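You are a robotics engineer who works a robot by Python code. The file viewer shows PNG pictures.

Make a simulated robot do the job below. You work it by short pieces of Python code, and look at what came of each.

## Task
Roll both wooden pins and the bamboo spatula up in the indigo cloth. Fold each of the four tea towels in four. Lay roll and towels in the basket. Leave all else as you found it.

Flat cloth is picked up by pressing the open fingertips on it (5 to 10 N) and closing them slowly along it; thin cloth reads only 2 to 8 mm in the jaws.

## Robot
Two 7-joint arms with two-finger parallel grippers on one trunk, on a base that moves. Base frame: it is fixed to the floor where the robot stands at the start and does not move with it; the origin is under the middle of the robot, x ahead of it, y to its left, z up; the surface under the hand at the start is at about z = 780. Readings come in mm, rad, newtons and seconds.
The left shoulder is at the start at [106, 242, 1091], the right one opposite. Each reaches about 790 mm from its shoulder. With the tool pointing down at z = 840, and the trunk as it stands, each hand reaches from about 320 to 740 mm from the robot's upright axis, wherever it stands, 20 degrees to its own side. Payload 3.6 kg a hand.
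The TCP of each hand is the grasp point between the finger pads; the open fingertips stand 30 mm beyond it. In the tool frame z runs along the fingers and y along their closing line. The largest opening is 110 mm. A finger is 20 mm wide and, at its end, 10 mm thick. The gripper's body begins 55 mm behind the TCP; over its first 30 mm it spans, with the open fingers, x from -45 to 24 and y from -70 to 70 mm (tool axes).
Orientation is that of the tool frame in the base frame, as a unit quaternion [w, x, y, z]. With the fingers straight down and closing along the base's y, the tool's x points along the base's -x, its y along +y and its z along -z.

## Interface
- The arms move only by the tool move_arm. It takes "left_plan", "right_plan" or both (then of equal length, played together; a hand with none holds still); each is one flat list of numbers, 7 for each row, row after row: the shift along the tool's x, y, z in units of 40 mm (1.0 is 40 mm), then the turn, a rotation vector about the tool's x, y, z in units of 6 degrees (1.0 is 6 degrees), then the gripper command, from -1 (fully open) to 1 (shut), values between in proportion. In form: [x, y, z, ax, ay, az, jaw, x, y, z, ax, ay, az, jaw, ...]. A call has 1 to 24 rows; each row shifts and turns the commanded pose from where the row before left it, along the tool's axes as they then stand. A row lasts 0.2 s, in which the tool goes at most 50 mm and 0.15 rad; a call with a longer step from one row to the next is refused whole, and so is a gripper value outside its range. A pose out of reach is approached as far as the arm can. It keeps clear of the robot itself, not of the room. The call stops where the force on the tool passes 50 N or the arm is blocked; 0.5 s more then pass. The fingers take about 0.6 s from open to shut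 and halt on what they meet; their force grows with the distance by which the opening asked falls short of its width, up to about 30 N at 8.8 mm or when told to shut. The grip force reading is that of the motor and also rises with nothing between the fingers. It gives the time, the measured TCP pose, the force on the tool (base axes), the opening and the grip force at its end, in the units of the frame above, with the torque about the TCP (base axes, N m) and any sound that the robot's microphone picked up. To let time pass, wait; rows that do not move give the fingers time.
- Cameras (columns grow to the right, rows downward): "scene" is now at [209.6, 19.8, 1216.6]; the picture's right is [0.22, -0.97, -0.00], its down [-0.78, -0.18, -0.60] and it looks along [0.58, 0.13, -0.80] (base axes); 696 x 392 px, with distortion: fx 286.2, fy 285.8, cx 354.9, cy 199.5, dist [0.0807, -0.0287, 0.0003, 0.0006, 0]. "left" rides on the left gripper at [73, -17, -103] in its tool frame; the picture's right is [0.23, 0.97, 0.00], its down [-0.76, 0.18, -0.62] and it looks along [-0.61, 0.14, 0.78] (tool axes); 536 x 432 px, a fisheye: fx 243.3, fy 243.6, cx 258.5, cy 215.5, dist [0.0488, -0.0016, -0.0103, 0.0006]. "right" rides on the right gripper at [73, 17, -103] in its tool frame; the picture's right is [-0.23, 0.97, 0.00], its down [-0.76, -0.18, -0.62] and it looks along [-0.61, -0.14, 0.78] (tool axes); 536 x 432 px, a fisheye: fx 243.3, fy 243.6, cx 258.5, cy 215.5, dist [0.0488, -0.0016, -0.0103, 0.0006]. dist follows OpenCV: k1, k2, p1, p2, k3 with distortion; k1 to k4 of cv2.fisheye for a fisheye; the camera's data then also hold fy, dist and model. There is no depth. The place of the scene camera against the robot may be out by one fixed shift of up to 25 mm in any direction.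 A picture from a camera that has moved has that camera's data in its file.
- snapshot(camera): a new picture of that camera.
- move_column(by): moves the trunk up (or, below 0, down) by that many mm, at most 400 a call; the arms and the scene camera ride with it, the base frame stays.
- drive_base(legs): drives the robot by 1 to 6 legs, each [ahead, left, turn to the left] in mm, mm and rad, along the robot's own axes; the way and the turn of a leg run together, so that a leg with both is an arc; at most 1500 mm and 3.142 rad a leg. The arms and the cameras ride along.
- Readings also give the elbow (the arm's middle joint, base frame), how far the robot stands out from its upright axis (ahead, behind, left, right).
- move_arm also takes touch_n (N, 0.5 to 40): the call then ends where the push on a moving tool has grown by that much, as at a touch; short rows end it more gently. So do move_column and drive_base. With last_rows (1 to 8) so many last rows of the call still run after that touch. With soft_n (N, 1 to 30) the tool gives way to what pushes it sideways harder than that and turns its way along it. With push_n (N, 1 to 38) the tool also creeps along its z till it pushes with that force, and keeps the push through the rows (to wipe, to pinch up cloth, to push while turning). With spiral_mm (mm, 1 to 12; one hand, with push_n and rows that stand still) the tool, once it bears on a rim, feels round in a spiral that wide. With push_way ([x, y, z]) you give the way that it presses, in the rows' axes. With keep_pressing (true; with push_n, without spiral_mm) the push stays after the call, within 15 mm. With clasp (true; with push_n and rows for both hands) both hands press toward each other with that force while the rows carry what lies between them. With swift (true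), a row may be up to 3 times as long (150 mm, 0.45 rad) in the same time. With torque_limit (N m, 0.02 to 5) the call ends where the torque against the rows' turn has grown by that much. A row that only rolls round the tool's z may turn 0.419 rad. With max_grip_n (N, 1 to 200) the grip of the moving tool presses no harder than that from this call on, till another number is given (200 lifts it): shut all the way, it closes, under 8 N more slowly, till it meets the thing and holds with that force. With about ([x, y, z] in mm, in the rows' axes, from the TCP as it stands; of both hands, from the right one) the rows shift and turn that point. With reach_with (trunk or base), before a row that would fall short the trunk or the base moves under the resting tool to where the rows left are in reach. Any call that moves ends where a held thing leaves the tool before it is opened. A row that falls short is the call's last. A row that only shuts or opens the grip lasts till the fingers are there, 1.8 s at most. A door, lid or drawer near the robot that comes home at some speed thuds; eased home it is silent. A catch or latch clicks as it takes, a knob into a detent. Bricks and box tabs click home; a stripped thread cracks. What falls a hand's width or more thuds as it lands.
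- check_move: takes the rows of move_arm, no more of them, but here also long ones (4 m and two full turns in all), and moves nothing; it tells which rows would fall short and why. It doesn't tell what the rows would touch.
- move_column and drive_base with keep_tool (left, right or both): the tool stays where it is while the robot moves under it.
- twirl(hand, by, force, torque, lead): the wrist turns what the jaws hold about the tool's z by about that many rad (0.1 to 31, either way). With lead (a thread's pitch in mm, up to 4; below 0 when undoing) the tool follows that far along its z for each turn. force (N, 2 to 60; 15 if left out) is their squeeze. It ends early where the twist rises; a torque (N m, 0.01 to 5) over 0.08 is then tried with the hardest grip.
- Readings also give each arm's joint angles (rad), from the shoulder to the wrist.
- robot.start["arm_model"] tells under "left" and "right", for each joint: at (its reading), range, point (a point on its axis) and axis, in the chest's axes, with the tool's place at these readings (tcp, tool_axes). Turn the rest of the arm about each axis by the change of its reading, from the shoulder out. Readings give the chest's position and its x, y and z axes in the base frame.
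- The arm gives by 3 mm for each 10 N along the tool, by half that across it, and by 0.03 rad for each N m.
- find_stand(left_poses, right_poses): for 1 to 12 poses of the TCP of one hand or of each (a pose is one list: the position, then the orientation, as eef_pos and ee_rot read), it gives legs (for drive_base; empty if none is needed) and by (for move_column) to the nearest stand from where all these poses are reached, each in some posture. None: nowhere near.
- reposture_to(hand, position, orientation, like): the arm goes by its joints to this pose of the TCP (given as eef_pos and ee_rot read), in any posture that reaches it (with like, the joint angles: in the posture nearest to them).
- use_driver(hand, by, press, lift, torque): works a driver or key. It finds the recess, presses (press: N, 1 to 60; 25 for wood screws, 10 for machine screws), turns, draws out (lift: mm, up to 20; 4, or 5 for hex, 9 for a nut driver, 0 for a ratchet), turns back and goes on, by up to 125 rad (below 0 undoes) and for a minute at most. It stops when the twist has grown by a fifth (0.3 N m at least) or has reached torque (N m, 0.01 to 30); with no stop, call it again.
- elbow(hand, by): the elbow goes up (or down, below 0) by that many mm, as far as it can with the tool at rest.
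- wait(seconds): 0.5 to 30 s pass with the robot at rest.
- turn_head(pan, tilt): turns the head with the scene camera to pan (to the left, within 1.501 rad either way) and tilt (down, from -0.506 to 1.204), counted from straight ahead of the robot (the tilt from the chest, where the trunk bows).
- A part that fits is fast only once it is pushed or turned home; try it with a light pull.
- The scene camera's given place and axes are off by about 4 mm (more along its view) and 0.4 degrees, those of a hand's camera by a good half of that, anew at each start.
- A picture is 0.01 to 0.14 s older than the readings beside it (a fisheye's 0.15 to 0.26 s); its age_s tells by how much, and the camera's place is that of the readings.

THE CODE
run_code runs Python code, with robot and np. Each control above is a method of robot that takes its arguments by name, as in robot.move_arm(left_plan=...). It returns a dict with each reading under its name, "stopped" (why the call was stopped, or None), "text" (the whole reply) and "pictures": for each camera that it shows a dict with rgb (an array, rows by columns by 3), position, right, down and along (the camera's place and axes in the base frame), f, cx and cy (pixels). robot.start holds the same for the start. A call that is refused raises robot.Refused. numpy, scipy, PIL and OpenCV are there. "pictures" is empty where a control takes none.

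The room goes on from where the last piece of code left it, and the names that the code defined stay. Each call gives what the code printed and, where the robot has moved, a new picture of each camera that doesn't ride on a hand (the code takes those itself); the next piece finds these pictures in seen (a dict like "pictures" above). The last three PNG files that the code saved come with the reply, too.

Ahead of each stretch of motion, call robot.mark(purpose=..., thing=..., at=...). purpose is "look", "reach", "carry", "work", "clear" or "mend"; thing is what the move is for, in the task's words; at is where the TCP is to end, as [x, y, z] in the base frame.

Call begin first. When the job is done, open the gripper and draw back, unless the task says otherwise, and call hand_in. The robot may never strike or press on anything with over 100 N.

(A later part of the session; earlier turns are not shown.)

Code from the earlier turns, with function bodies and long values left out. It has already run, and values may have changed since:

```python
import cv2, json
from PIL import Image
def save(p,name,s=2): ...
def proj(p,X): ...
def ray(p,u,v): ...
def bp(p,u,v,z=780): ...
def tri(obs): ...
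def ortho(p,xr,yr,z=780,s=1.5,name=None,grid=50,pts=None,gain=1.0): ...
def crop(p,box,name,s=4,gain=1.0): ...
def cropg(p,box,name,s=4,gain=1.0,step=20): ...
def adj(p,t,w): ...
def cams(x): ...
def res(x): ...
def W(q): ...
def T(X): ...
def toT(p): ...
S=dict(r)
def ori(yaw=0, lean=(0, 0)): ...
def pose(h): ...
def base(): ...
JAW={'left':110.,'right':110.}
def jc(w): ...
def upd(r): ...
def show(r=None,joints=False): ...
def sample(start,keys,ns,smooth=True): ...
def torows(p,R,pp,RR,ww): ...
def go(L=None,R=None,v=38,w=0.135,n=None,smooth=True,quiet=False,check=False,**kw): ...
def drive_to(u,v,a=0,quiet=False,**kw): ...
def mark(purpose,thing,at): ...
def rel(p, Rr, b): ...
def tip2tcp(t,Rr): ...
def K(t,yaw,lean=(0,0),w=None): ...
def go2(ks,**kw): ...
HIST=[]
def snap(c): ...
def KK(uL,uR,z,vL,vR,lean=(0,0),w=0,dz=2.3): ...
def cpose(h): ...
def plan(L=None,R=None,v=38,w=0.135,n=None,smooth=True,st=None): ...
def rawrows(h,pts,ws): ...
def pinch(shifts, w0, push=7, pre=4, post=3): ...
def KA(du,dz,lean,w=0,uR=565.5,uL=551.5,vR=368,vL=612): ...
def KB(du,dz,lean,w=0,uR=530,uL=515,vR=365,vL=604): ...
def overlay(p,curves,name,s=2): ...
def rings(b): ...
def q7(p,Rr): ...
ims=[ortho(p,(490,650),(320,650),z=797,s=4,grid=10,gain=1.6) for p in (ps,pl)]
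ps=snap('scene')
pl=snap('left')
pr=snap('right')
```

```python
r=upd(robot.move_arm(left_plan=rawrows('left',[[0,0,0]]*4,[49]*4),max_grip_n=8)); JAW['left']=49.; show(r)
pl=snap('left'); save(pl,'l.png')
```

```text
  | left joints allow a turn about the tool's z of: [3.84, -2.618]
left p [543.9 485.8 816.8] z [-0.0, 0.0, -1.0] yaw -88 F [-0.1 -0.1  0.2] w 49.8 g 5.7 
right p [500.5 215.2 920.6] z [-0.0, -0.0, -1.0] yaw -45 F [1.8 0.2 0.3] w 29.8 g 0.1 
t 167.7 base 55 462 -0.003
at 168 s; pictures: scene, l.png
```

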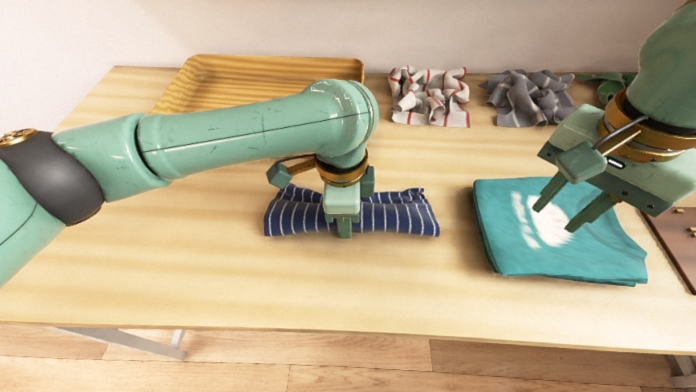

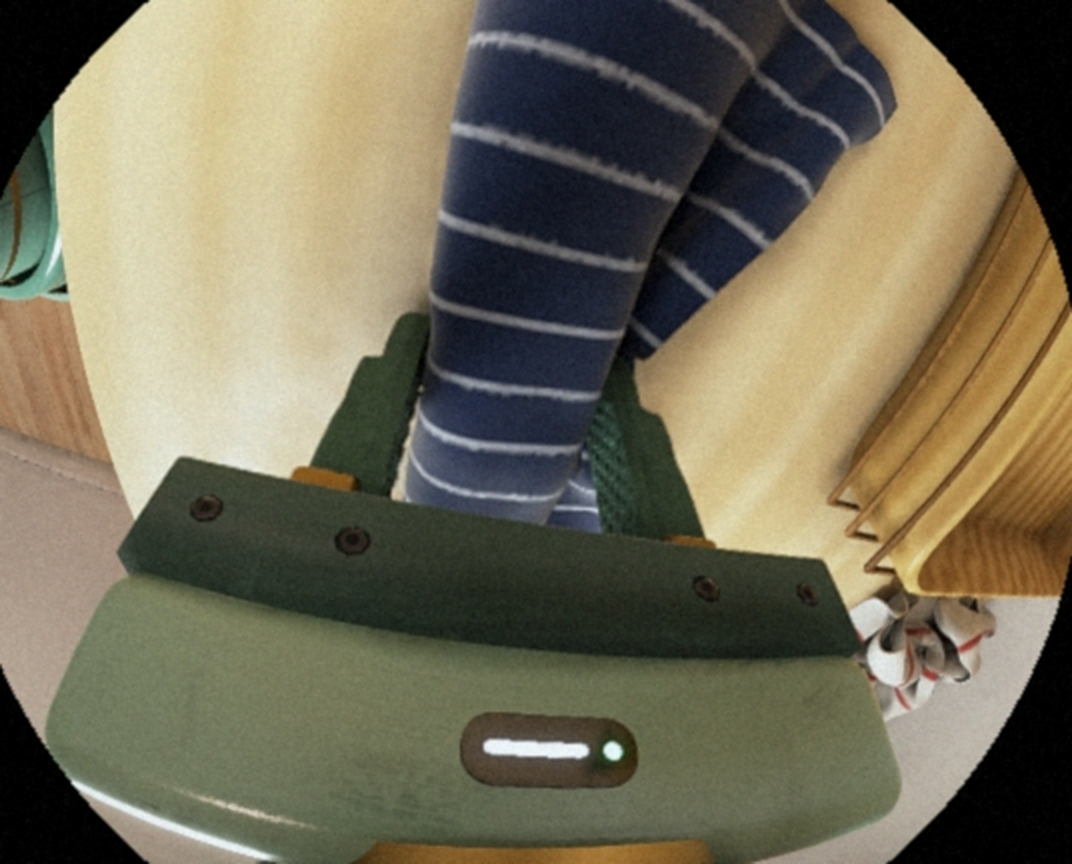

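```python
r=upd(robot.move_arm(left_plan=rawrows('left',[[0,0,0]]*3,[45.5]*3),max_grip_n=8)); JAW['left']=45.5; show(r)
if S['left_grip_width']>48:
    mark('carry','indigo roll',(544,486,829))
    r=upd(robot.move_arm(left_plan=rawrows('left',[[0,0,4],[0,0,8],[0,0,12]],[45.5]*3))); show(r)
pl=snap('left'); save(pl,'l.png'); pr=snap('right'); cropg(pr,(330,0,490,120),'r.png',s=6,gain=1.3)
```

```text
| left joints allow a turn about the tool's z of: [3.84, -2.618]
left p [543.9 485.8 816.8] z [-0.0, 0.0, -1.0] yaw -88 F [ 0.1 -0.1  0.2] w 49.8 g 4.9 
right p [500.5 215.2 920.5] z [-0.0, -0.0, -1.0] yaw -45 F [1.9 0.2 0.3] w 29.8 g 0.1 
t 168.5 base 55 462 -0.003
  | left joints allow a turn about the tool's z of: [3.84, -2.618]
left p [543.8 486.2 829.1] z [-0.0, 0.0, -1.0] yaw -88 F [ 0.6  0.3 -0.5] w 48.8 g 8.0 
right p [500.5 215.2 920.5] z [-0.0, -0.0, -1.0] yaw -45 F [1.8 0.2 0.4] w 29.8 g 0.1 
t 169.7 base 55 462 -0.003
at 170 s; pictures: scene, l.png, r.png
```

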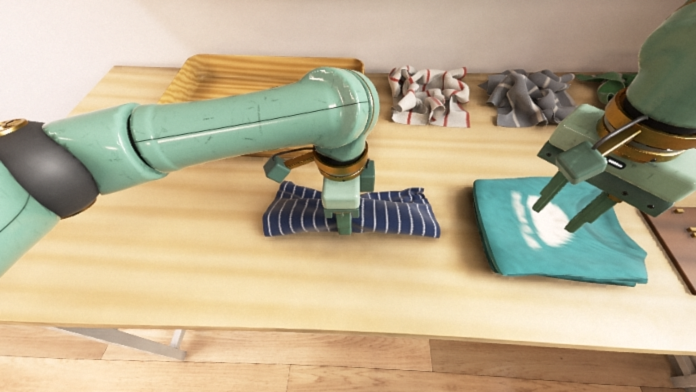

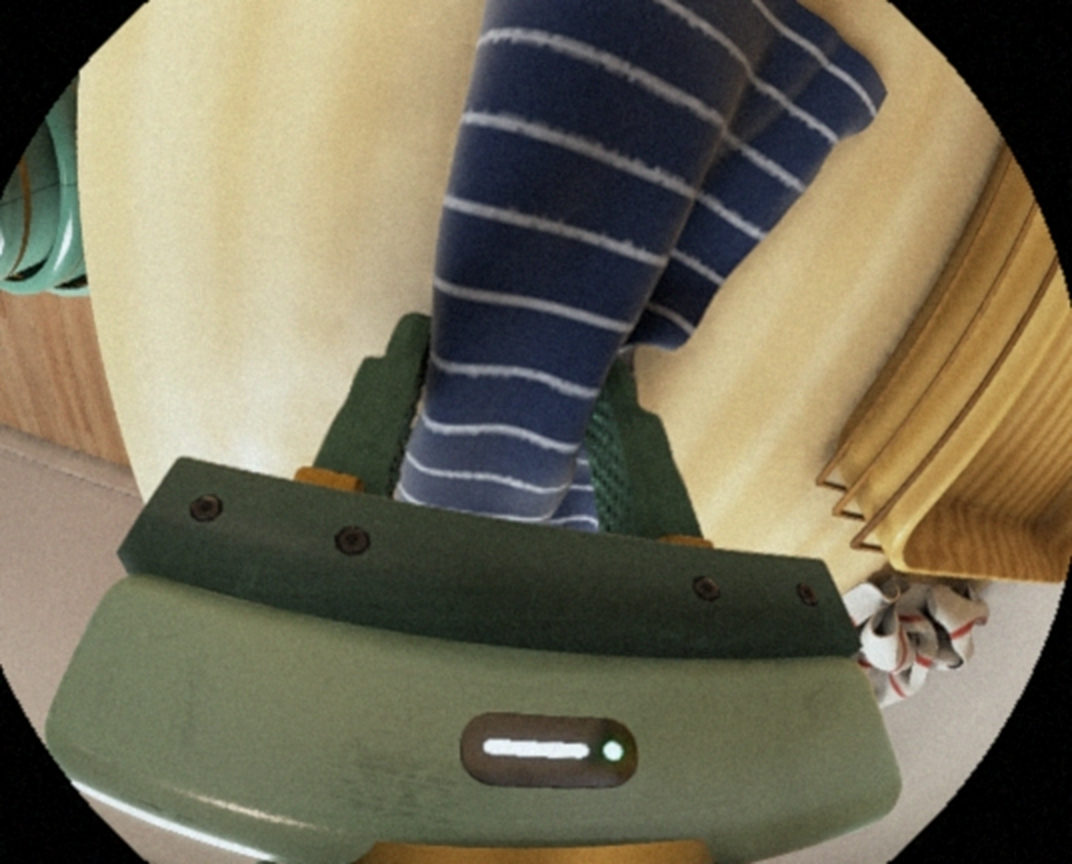

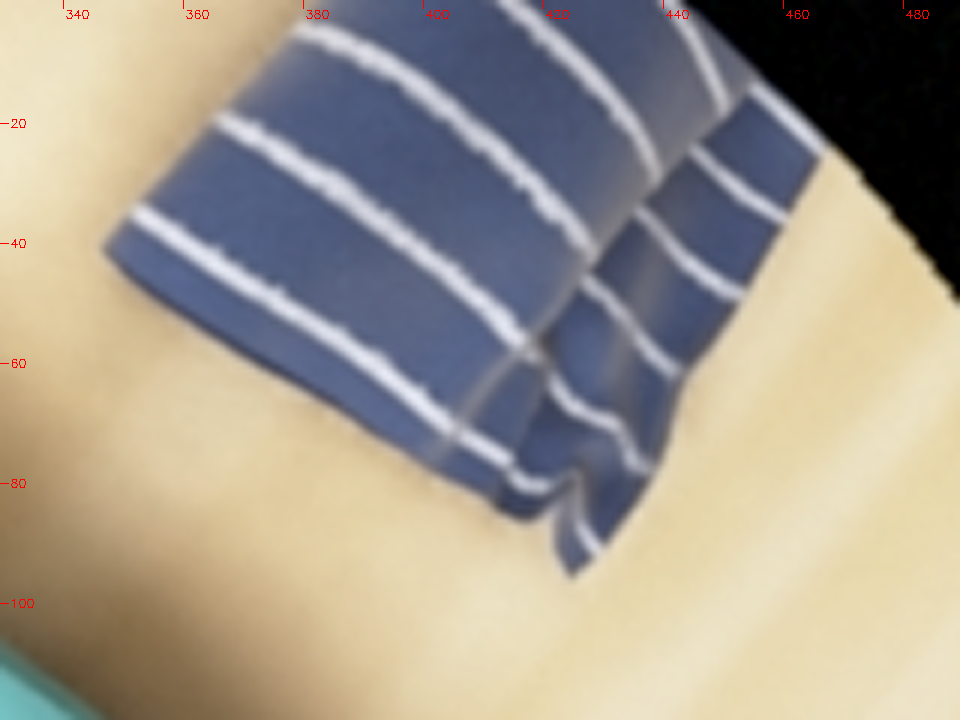

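```python
ps2=snap('scene')
sc=[h for h in HIST if h[0]=='scene']; print([(h[1]) for h in sc[-4:]])
a=ps['rgb'][160:250,250:450]; b=ps2['rgb'][160:250,250:450]
im=np.vstack([cv2.resize(np.ascontiguousarray(x),None,fx=7,fy=7,interpolation=cv2.INTER_CUBIC) for x in (a,b)])
Image.fromarray((255*(im/255.)**(1/1.3)).astype(np.uint8)).save('cmp.png')
r=upd(robot.wait(seconds=0.5)); show(r)
```

```text
[162.3, 166.4, 166.4, 169.7]
left p [543.8 486.1 829.1] z [-0.0, 0.0, -1.0] yaw -88 F [ 0.   0.  -0.7] w 48.8 g 7.0 
right p [500.5 215.2 920.5] z [-0.0, -0.0, -1.0] yaw -45 F [1.6 0.2 0.4] w 29.8 g 0.1 
t 170.9 base 55 462 -0.003
at 171 s; pictures: scene, cmp.png
```

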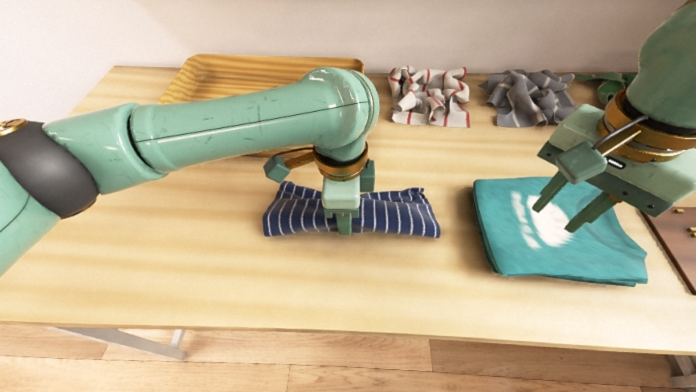

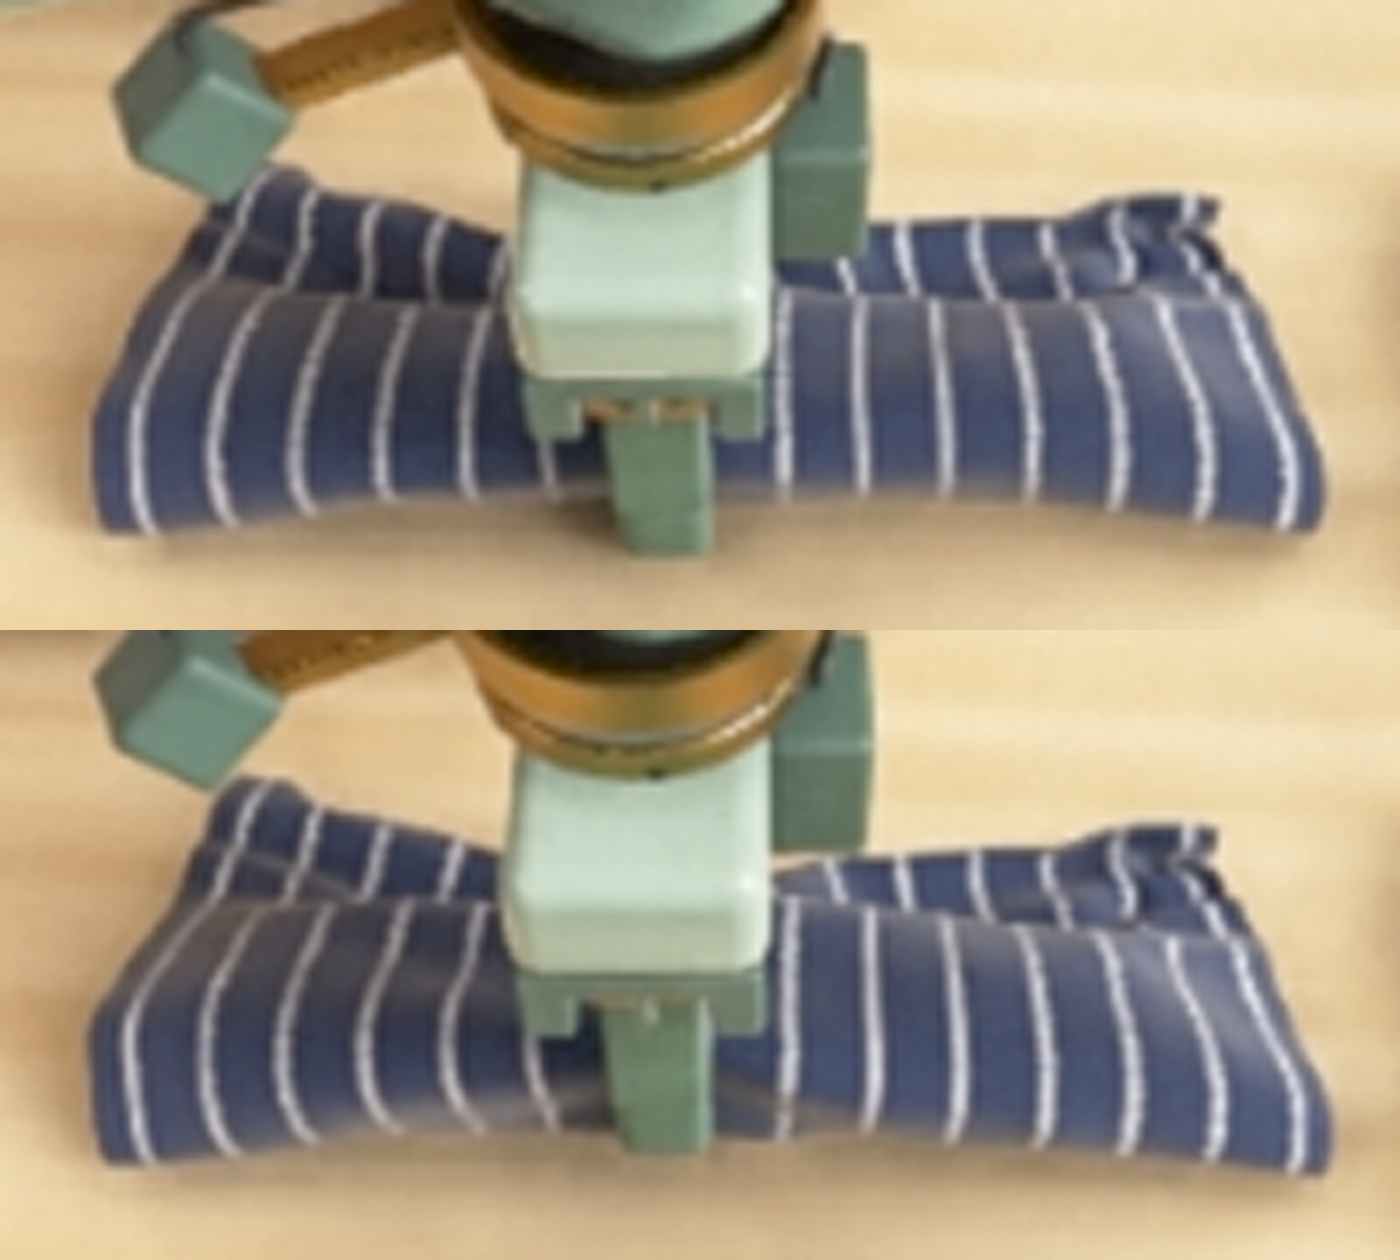

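```python
ims=[ortho(HIST[i][2],(400,700),(300,660),z=800,s=2.4,grid=50,gain=1.2) for i in (11,15,13,18)]
Image.fromarray(np.vstack([np.hstack(ims[:2]),np.hstack(ims[2:])])).save('a.png')
im=np.vstack([np.hstack([HIST[i][2]['rgb'] for i in r_]) for r_ in ((9,12,14),(16,17,19))])
Image.fromarray(im).save('b.png')
```

```text
at 171 s; pictures: a.png, b.png
```

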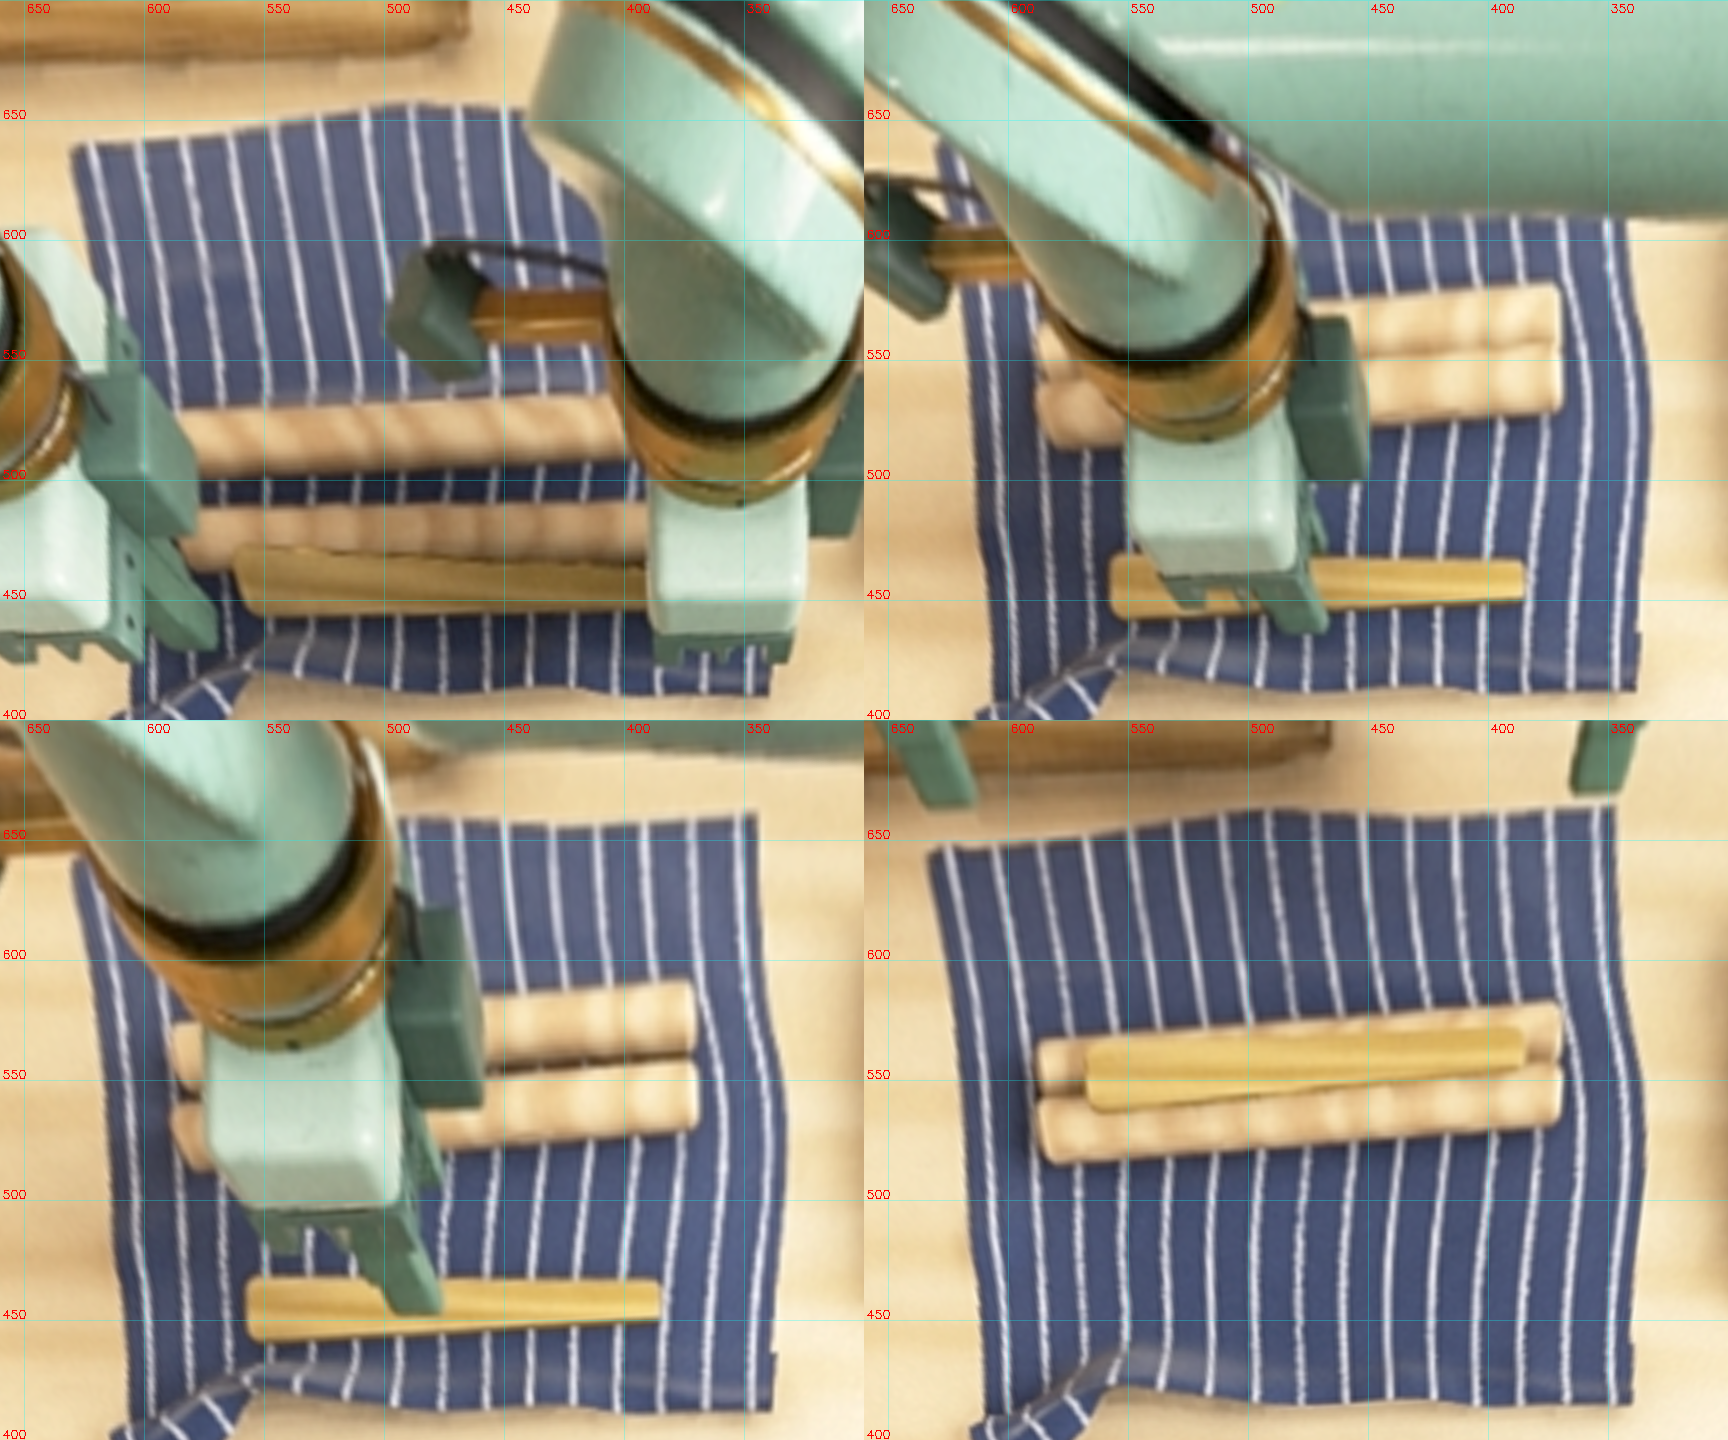

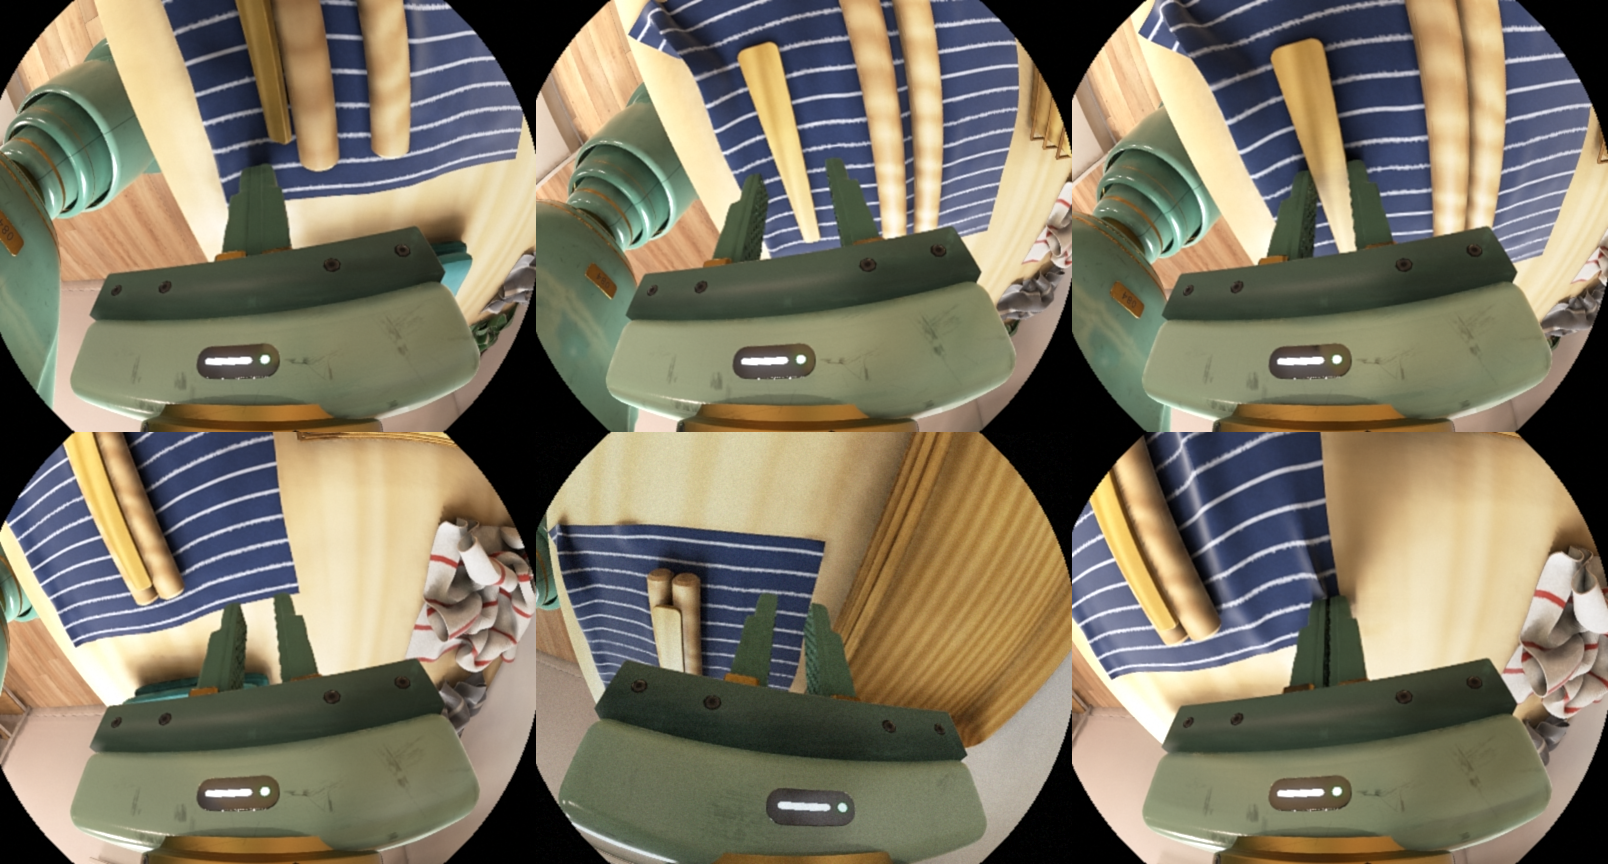

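```python
r=upd(robot.move_arm(left_plan=rawrows('left',[[0,0,4],[0,0,9],[0,0,14],[0,0,14],[0,0,14],[0,0,14]],[45.5]*6))); show(r)
pl=snap('left'); save(pl,'l.png'); ps3=snap('scene')
im=np.vstack([cv2.resize(np.ascontiguousarray(x['rgb'][160:250,250:450]),None,fx=7,fy=7,interpolation=cv2.INTER_CUBIC) for x in (ps2,ps3)])
Image.fromarray((255*(im/255.)**(1/1.3)).astype(np.uint8)).save('cmp.png')
```

```text
| left joints allow a turn about the tool's z of: [3.84, -3.316]
left p [544.2 486.2 842.6] z [-0.0, 0.0, -1.0] yaw -88 F [-0.2 -0.6 -1.6] w 48.0 g 5.3 
right p [500.5 215.2 920.5] z [-0.0, -0.0, -1.0] yaw -45 F [1.9 0.3 0.5] w 29.8 g 0.0 
t 172.1 base 55 462 -0.003
at 172 s; pictures: scene, l.png, cmp.png
```

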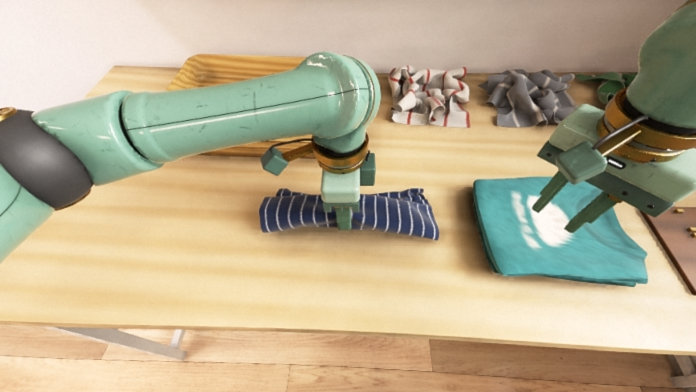

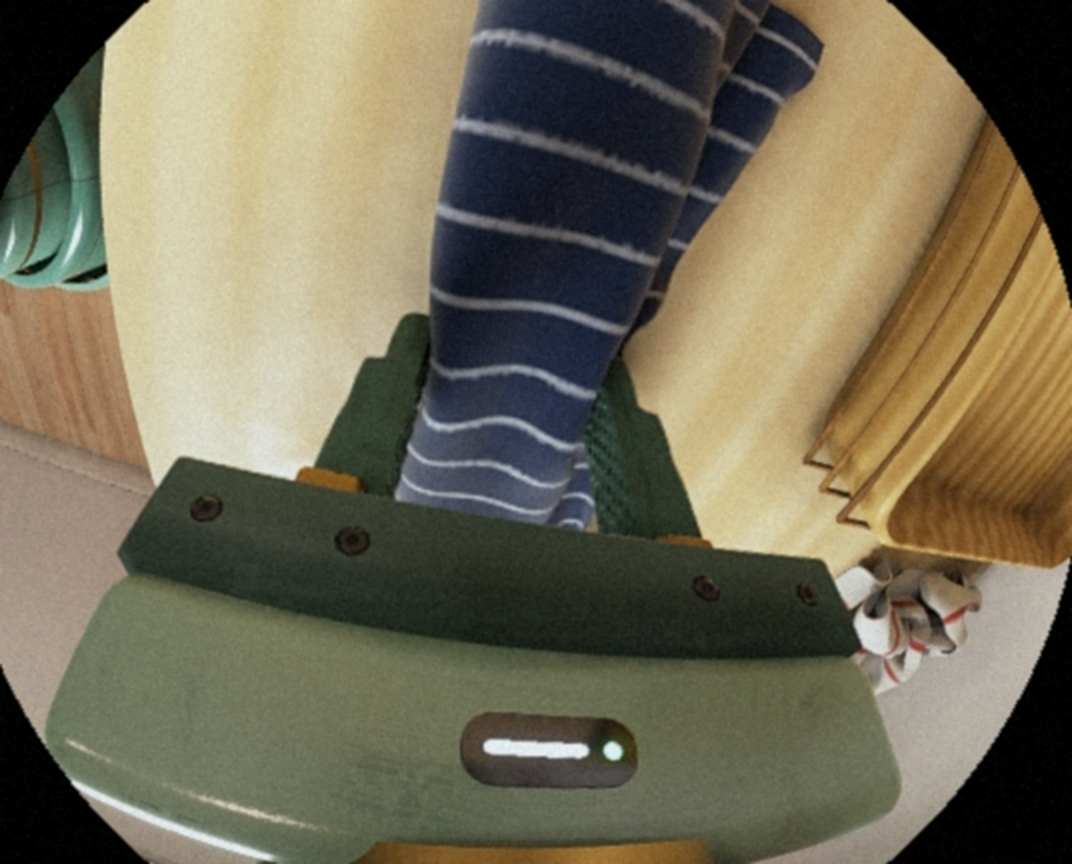

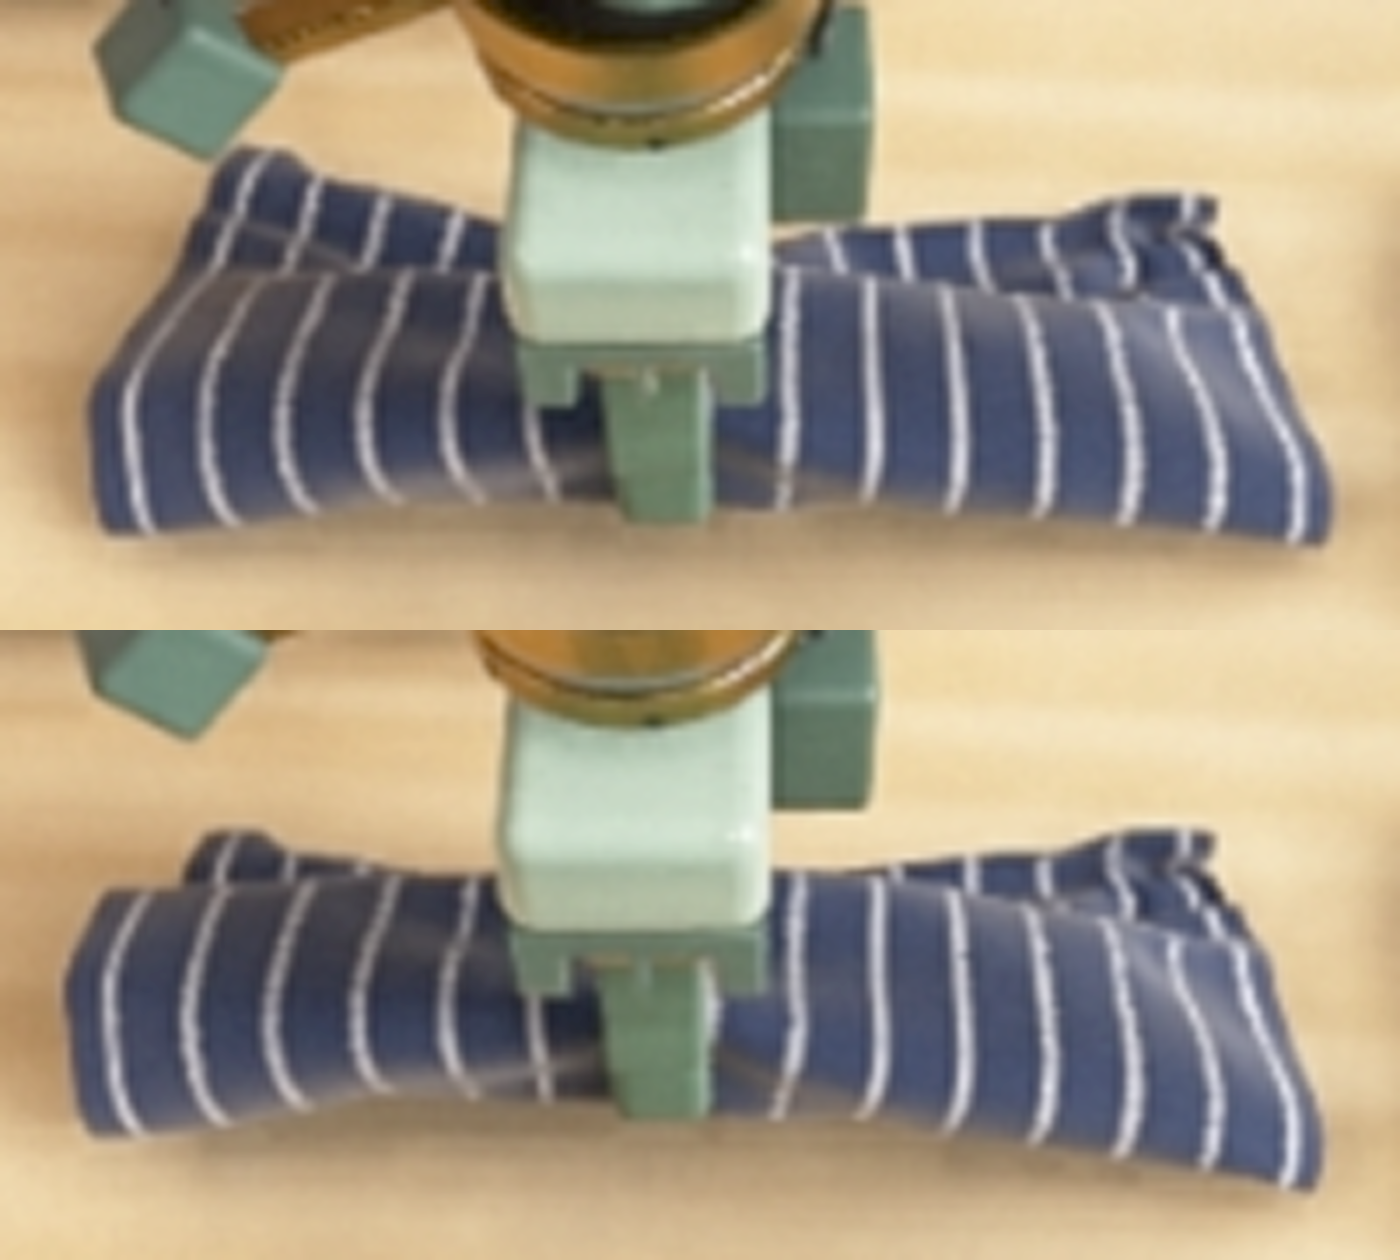

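```python
show(joints=True)
kR=K((538,385,803),-88,lean=(0,25),w=75)
go(R=[K((535,350,870),-80,lean=(0,20),w=75),kR],check=True)
for b in [(170,640,0),(170,600,0),(170,680,0)]:
  for la in (15,22,28):
    kl=K((925,682,812),-90,lean=(la,0)); kr=K((925,581,812),-90,lean=(la,25))
    pl_,Rl=rel(kl[0],kl[1],b); pr_,Rr=rel(kr[0],kr[1],b)
    print(b,la,end=' ')
    go(L=[(pl_+[0,0,60],Rl,None),(pl_,Rl,None)],R=[(pr_+[0,0,60],Rr,None),(pr_,Rr,None)],check=True)
```

```text
left p [544.2 486.2 842.6] z [-0.0, 0.0, -1.0] yaw -88 F [-0.2 -0.6 -1.6] w 48.0 g 5.3 [1.55, 0.29, -1.43, 1.7, 2.01, -2.04, 0.52]
right p [500.5 215.2 920.5] z [-0.0, -0.0, -1.0] yaw -45 F [1.9 0.3 0.5] w 29.8 g 0.0 [2.4, 0.92, -2.21, 2.15, -1.79, 1.5, -1.71]
t 172.1 base 55 462 -0.003
8 rows: every row is in reach
(170, 640, 0) 15 15 rows: left hand would fall short: row 9, 10, 11 (row 9: the arm is stretched; short by 10.0 mm and 0.017 rad; the last pose is in reach with the trunk moved by -50.0 mm; with reach_with the robot looks for a place from which the rows are in reach)
(170, 640, 0) 22 15 rows: every row is in reach
(170, 640, 0) 28 15 rows: every row is in reach
(170, 600, 0) 15 16 rows: left hand would fall short: row 11, 12 (row 11: the arm is stretched; short by 7.0 mm and 0.017 rad; the last pose is in reach with the trunk moved by -150.0 mm; with reach_with the robot looks for a place from which the rows are in reach)
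right hand would fall short: row 12 (row 12: the arm is stretched; short by 12.0 mm and 0.07 rad; the last pose is in reach with the trunk moved by -100.0 mm; with reach_with the robot looks for a place from which the rows are in reach)
(170, 600, 0) 22 16 rows: every row is in reach
(170, 600, 0) 28 16 rows: every row is in reach
(170, 680, 0) 15 15 rows: left hand would fall short: row 8, 9, 10, 11 (row 8: the arm is stretched; short by 11.0 mm and 0.017 rad; the last pose is in reach with the trunk moved by -100.0 mm; with reach_with the robot looks for a place from which the rows are in reach)
(170, 680, 0) 22 14 rows: left hand would fall short: row 9, 10 (row 9: the arm is stretched; short by 12.0 mm and 0.017 rad; the last pose is in reach with the trunk moved by -150.0 mm; with reach_with the robot looks for a place from which the rows are in reach)
(170, 680, 0) 28 14 rows: every row is in reach
at 172 s; pictures: scene
```

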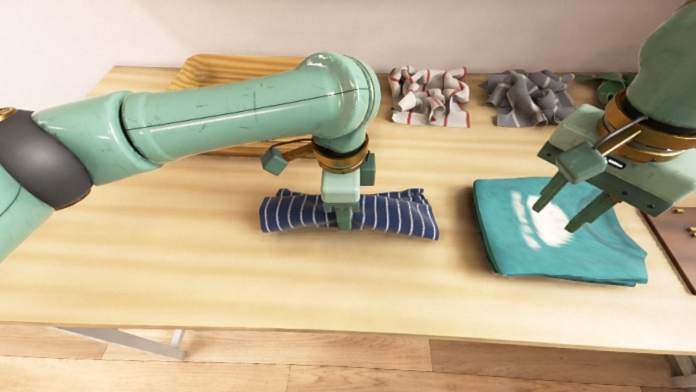

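```python
mark('mend','indigo roll',K((540,368,850),-88,lean=(0,25))[0])
pL,RL=cpose('left')
go(L=[(pL+[0,0,-12],RL,None)],R=[K((540,366,850),-88,lean=(0,25),w=76)])
pr=snap('right'); pl=snap('left'); ps4=snap('scene'); save(pr,'r.png'); save(pl,'l.png')
a=ortho(pr,(470,640),(300,520),z=797,s=4,grid=20,gain=1.3); b=ortho(ps4,(470,640),(300,520),z=800,s=4,grid=20,gain=1.3)
Image.fromarray(np.hstack([a,b])).save('a.png')
```

```text
| left joints allow a turn about the tool's z of: [3.84, -3.142]
  | right joints allow a turn about the tool's z of: [3.84, -2.094]
left p [543.9 485.4 831.7] z [-0.0, 0.0, -1.0] yaw -88 F [ 0.   0.1 -0.5] w 47.2 g 6.8 
right p [540.3 353.6 877.2] z [-0.01, 0.42, -0.91] yaw -88 F [ 0.8 -0.6  0. ] w 76.0 g 0.1 
t 174.0 base 55 462 -0.003
at 174 s; pictures: scene, r.png, l.png, a.png
```

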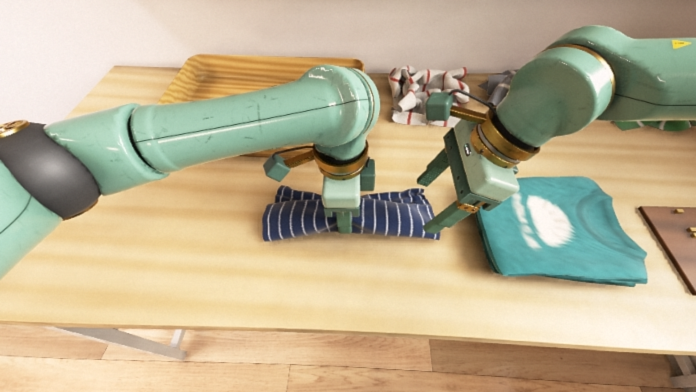

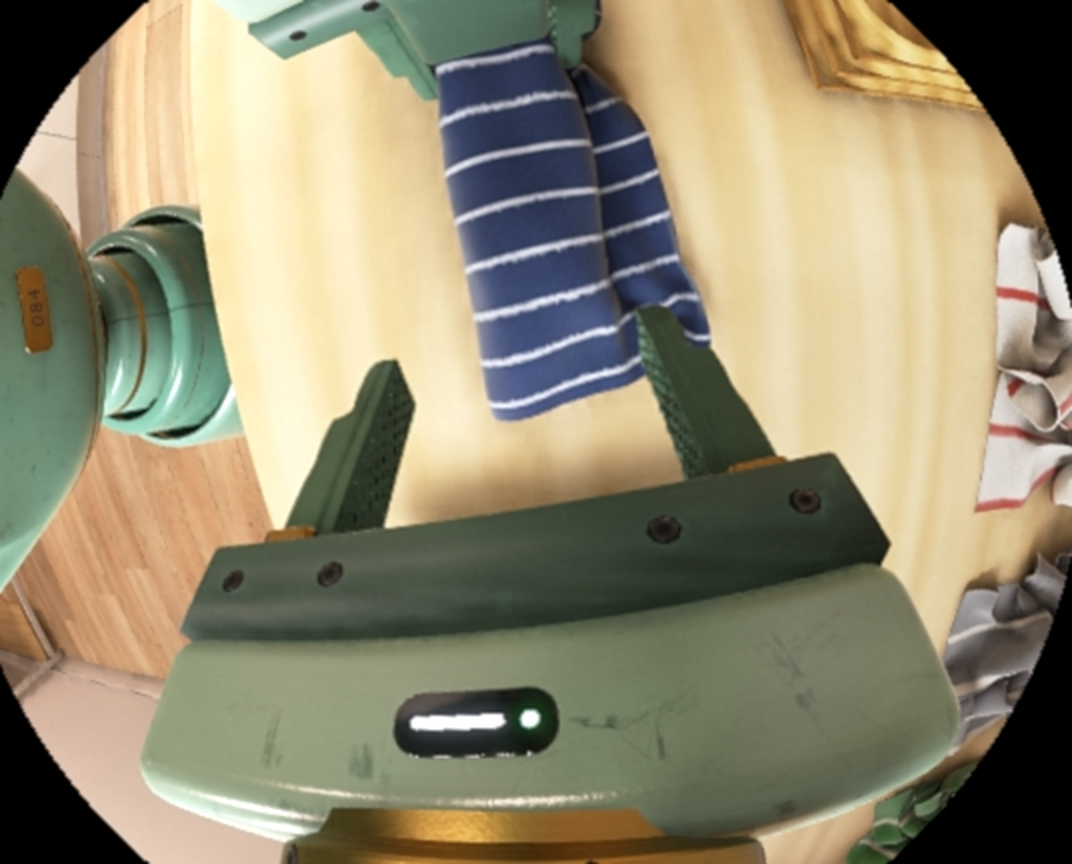

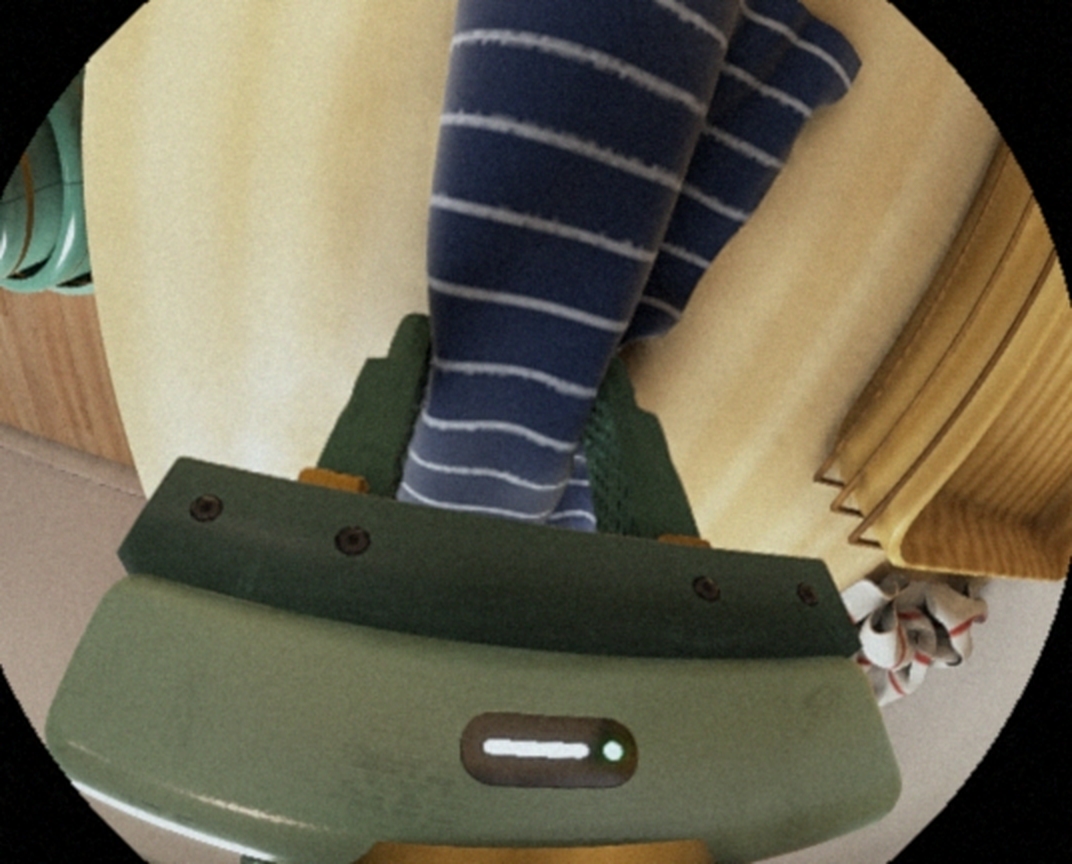

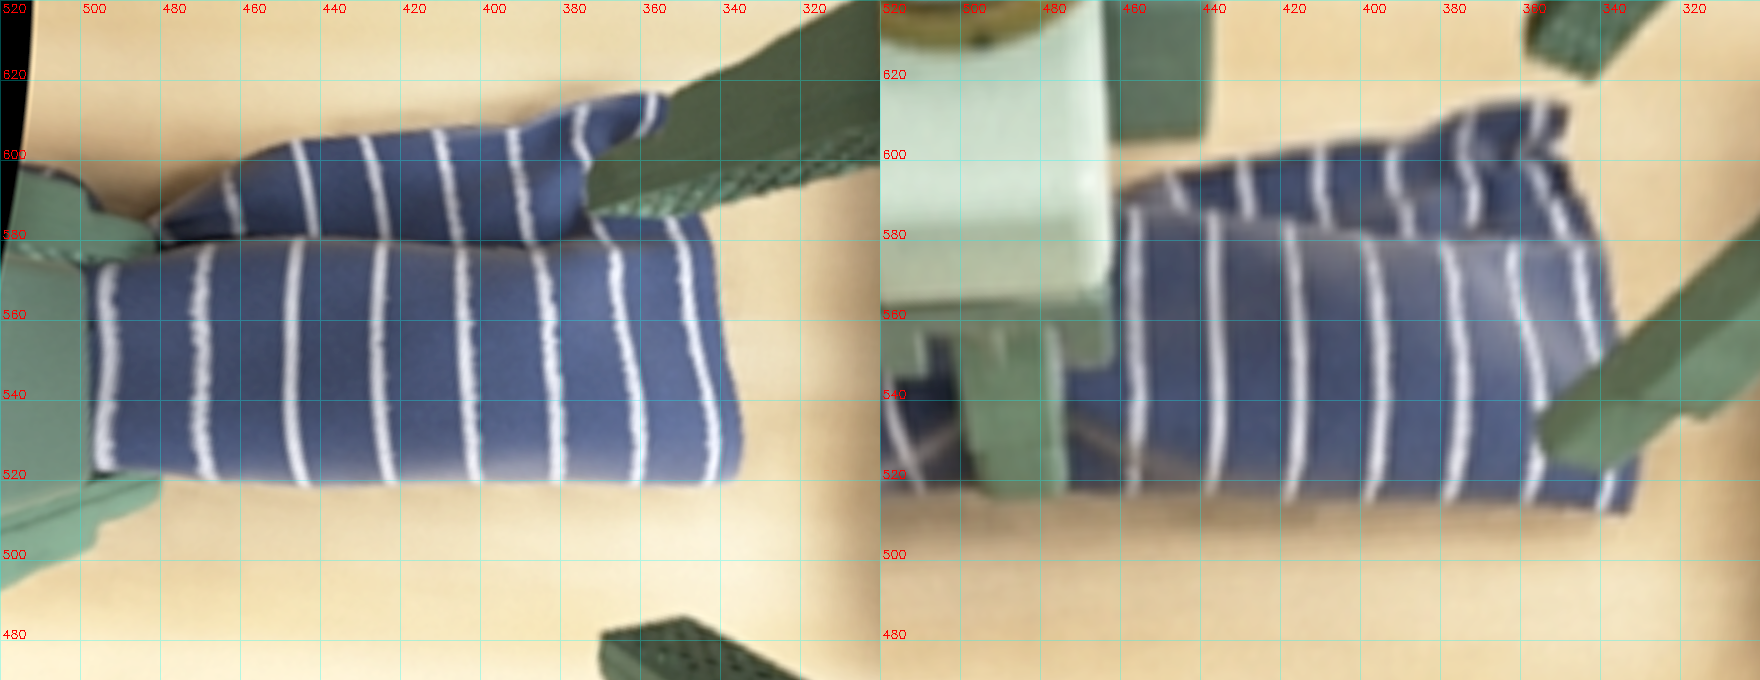

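```python
kR=K((549,396,804.5),-89,lean=(0,27),w=66)
mark('mend','indigo roll',kR[0])
r=go(R=[K((548,388,828),-89,lean=(0,27),w=70),kR],v=25)
if not r['stopped']:
    dz=[0,0,1,2,3,4,5,5,5]
    r=upd(robot.move_arm(left_plan=rawrows('left',[[0,0,d] for d in dz],[45.5,45.5,40,34,28,20,12,12,12]),right_plan=rawrows('right',[[0,0,d] for d in dz],[56,46,40,34,28,20,12,12,12]),max_grip_n=16)); JAW['left']=JAW['right']=12.; show(r)
pr=snap('right'); pl=snap('left'); ps5=snap('scene'); save(pr,'r.png'); save(pl,'l.png')
cropg(ps5,(250,160,450,250),'a.png',s=7,gain=1.3)
```

```text
| right joints allow a turn about the tool's z of: [3.84, -2.269]
left p [543.9 485.5 831.7] z [-0.0, 0.0, -1.0] yaw -88 F [ 0.2  0.2 -0.6] w 47.2 g 7.6 
right p [549.2 382.2 831.2] z [0.0, 0.46, -0.89] yaw -89 F [ 1.3 -0.6 -0.1] w 66.0 g 0.0 
t 175.0 base 55 462 -0.003
STOPPED: stopped in row 9 (right hand): the force on the tool passed its limit at 63 N (the readings are from after the stop); the commanded pose is now the measured one
  | left joints allow a turn about the tool's z of: [3.84, -3.316]
  | right joints allow a turn about the tool's z of: [3.84, -2.269]
  | stops so far: 1, the hardest at 63 N
  | stopped in row 9 (right hand): the force on the tool passed its limit at 63 N (the readings are from after the stop); the commanded pose is now the measured one
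left p [544.9 488.6 840.8] z [-0.02, 0.01, -1.0] yaw -89 F [0.2 0.3 0.3] w 26.2 g 0.0 
right p [550.8 386.2 836.9] z [-0.0, 0.46, -0.89] yaw -88 F [ 1.5  0.5 -0.2] w 12.0 g 0.0 
t 177.7 base 55 462 -0.002
at 178 s; hardest force stop 63 N; pictures: scene, r.png, l.png, a.png
```

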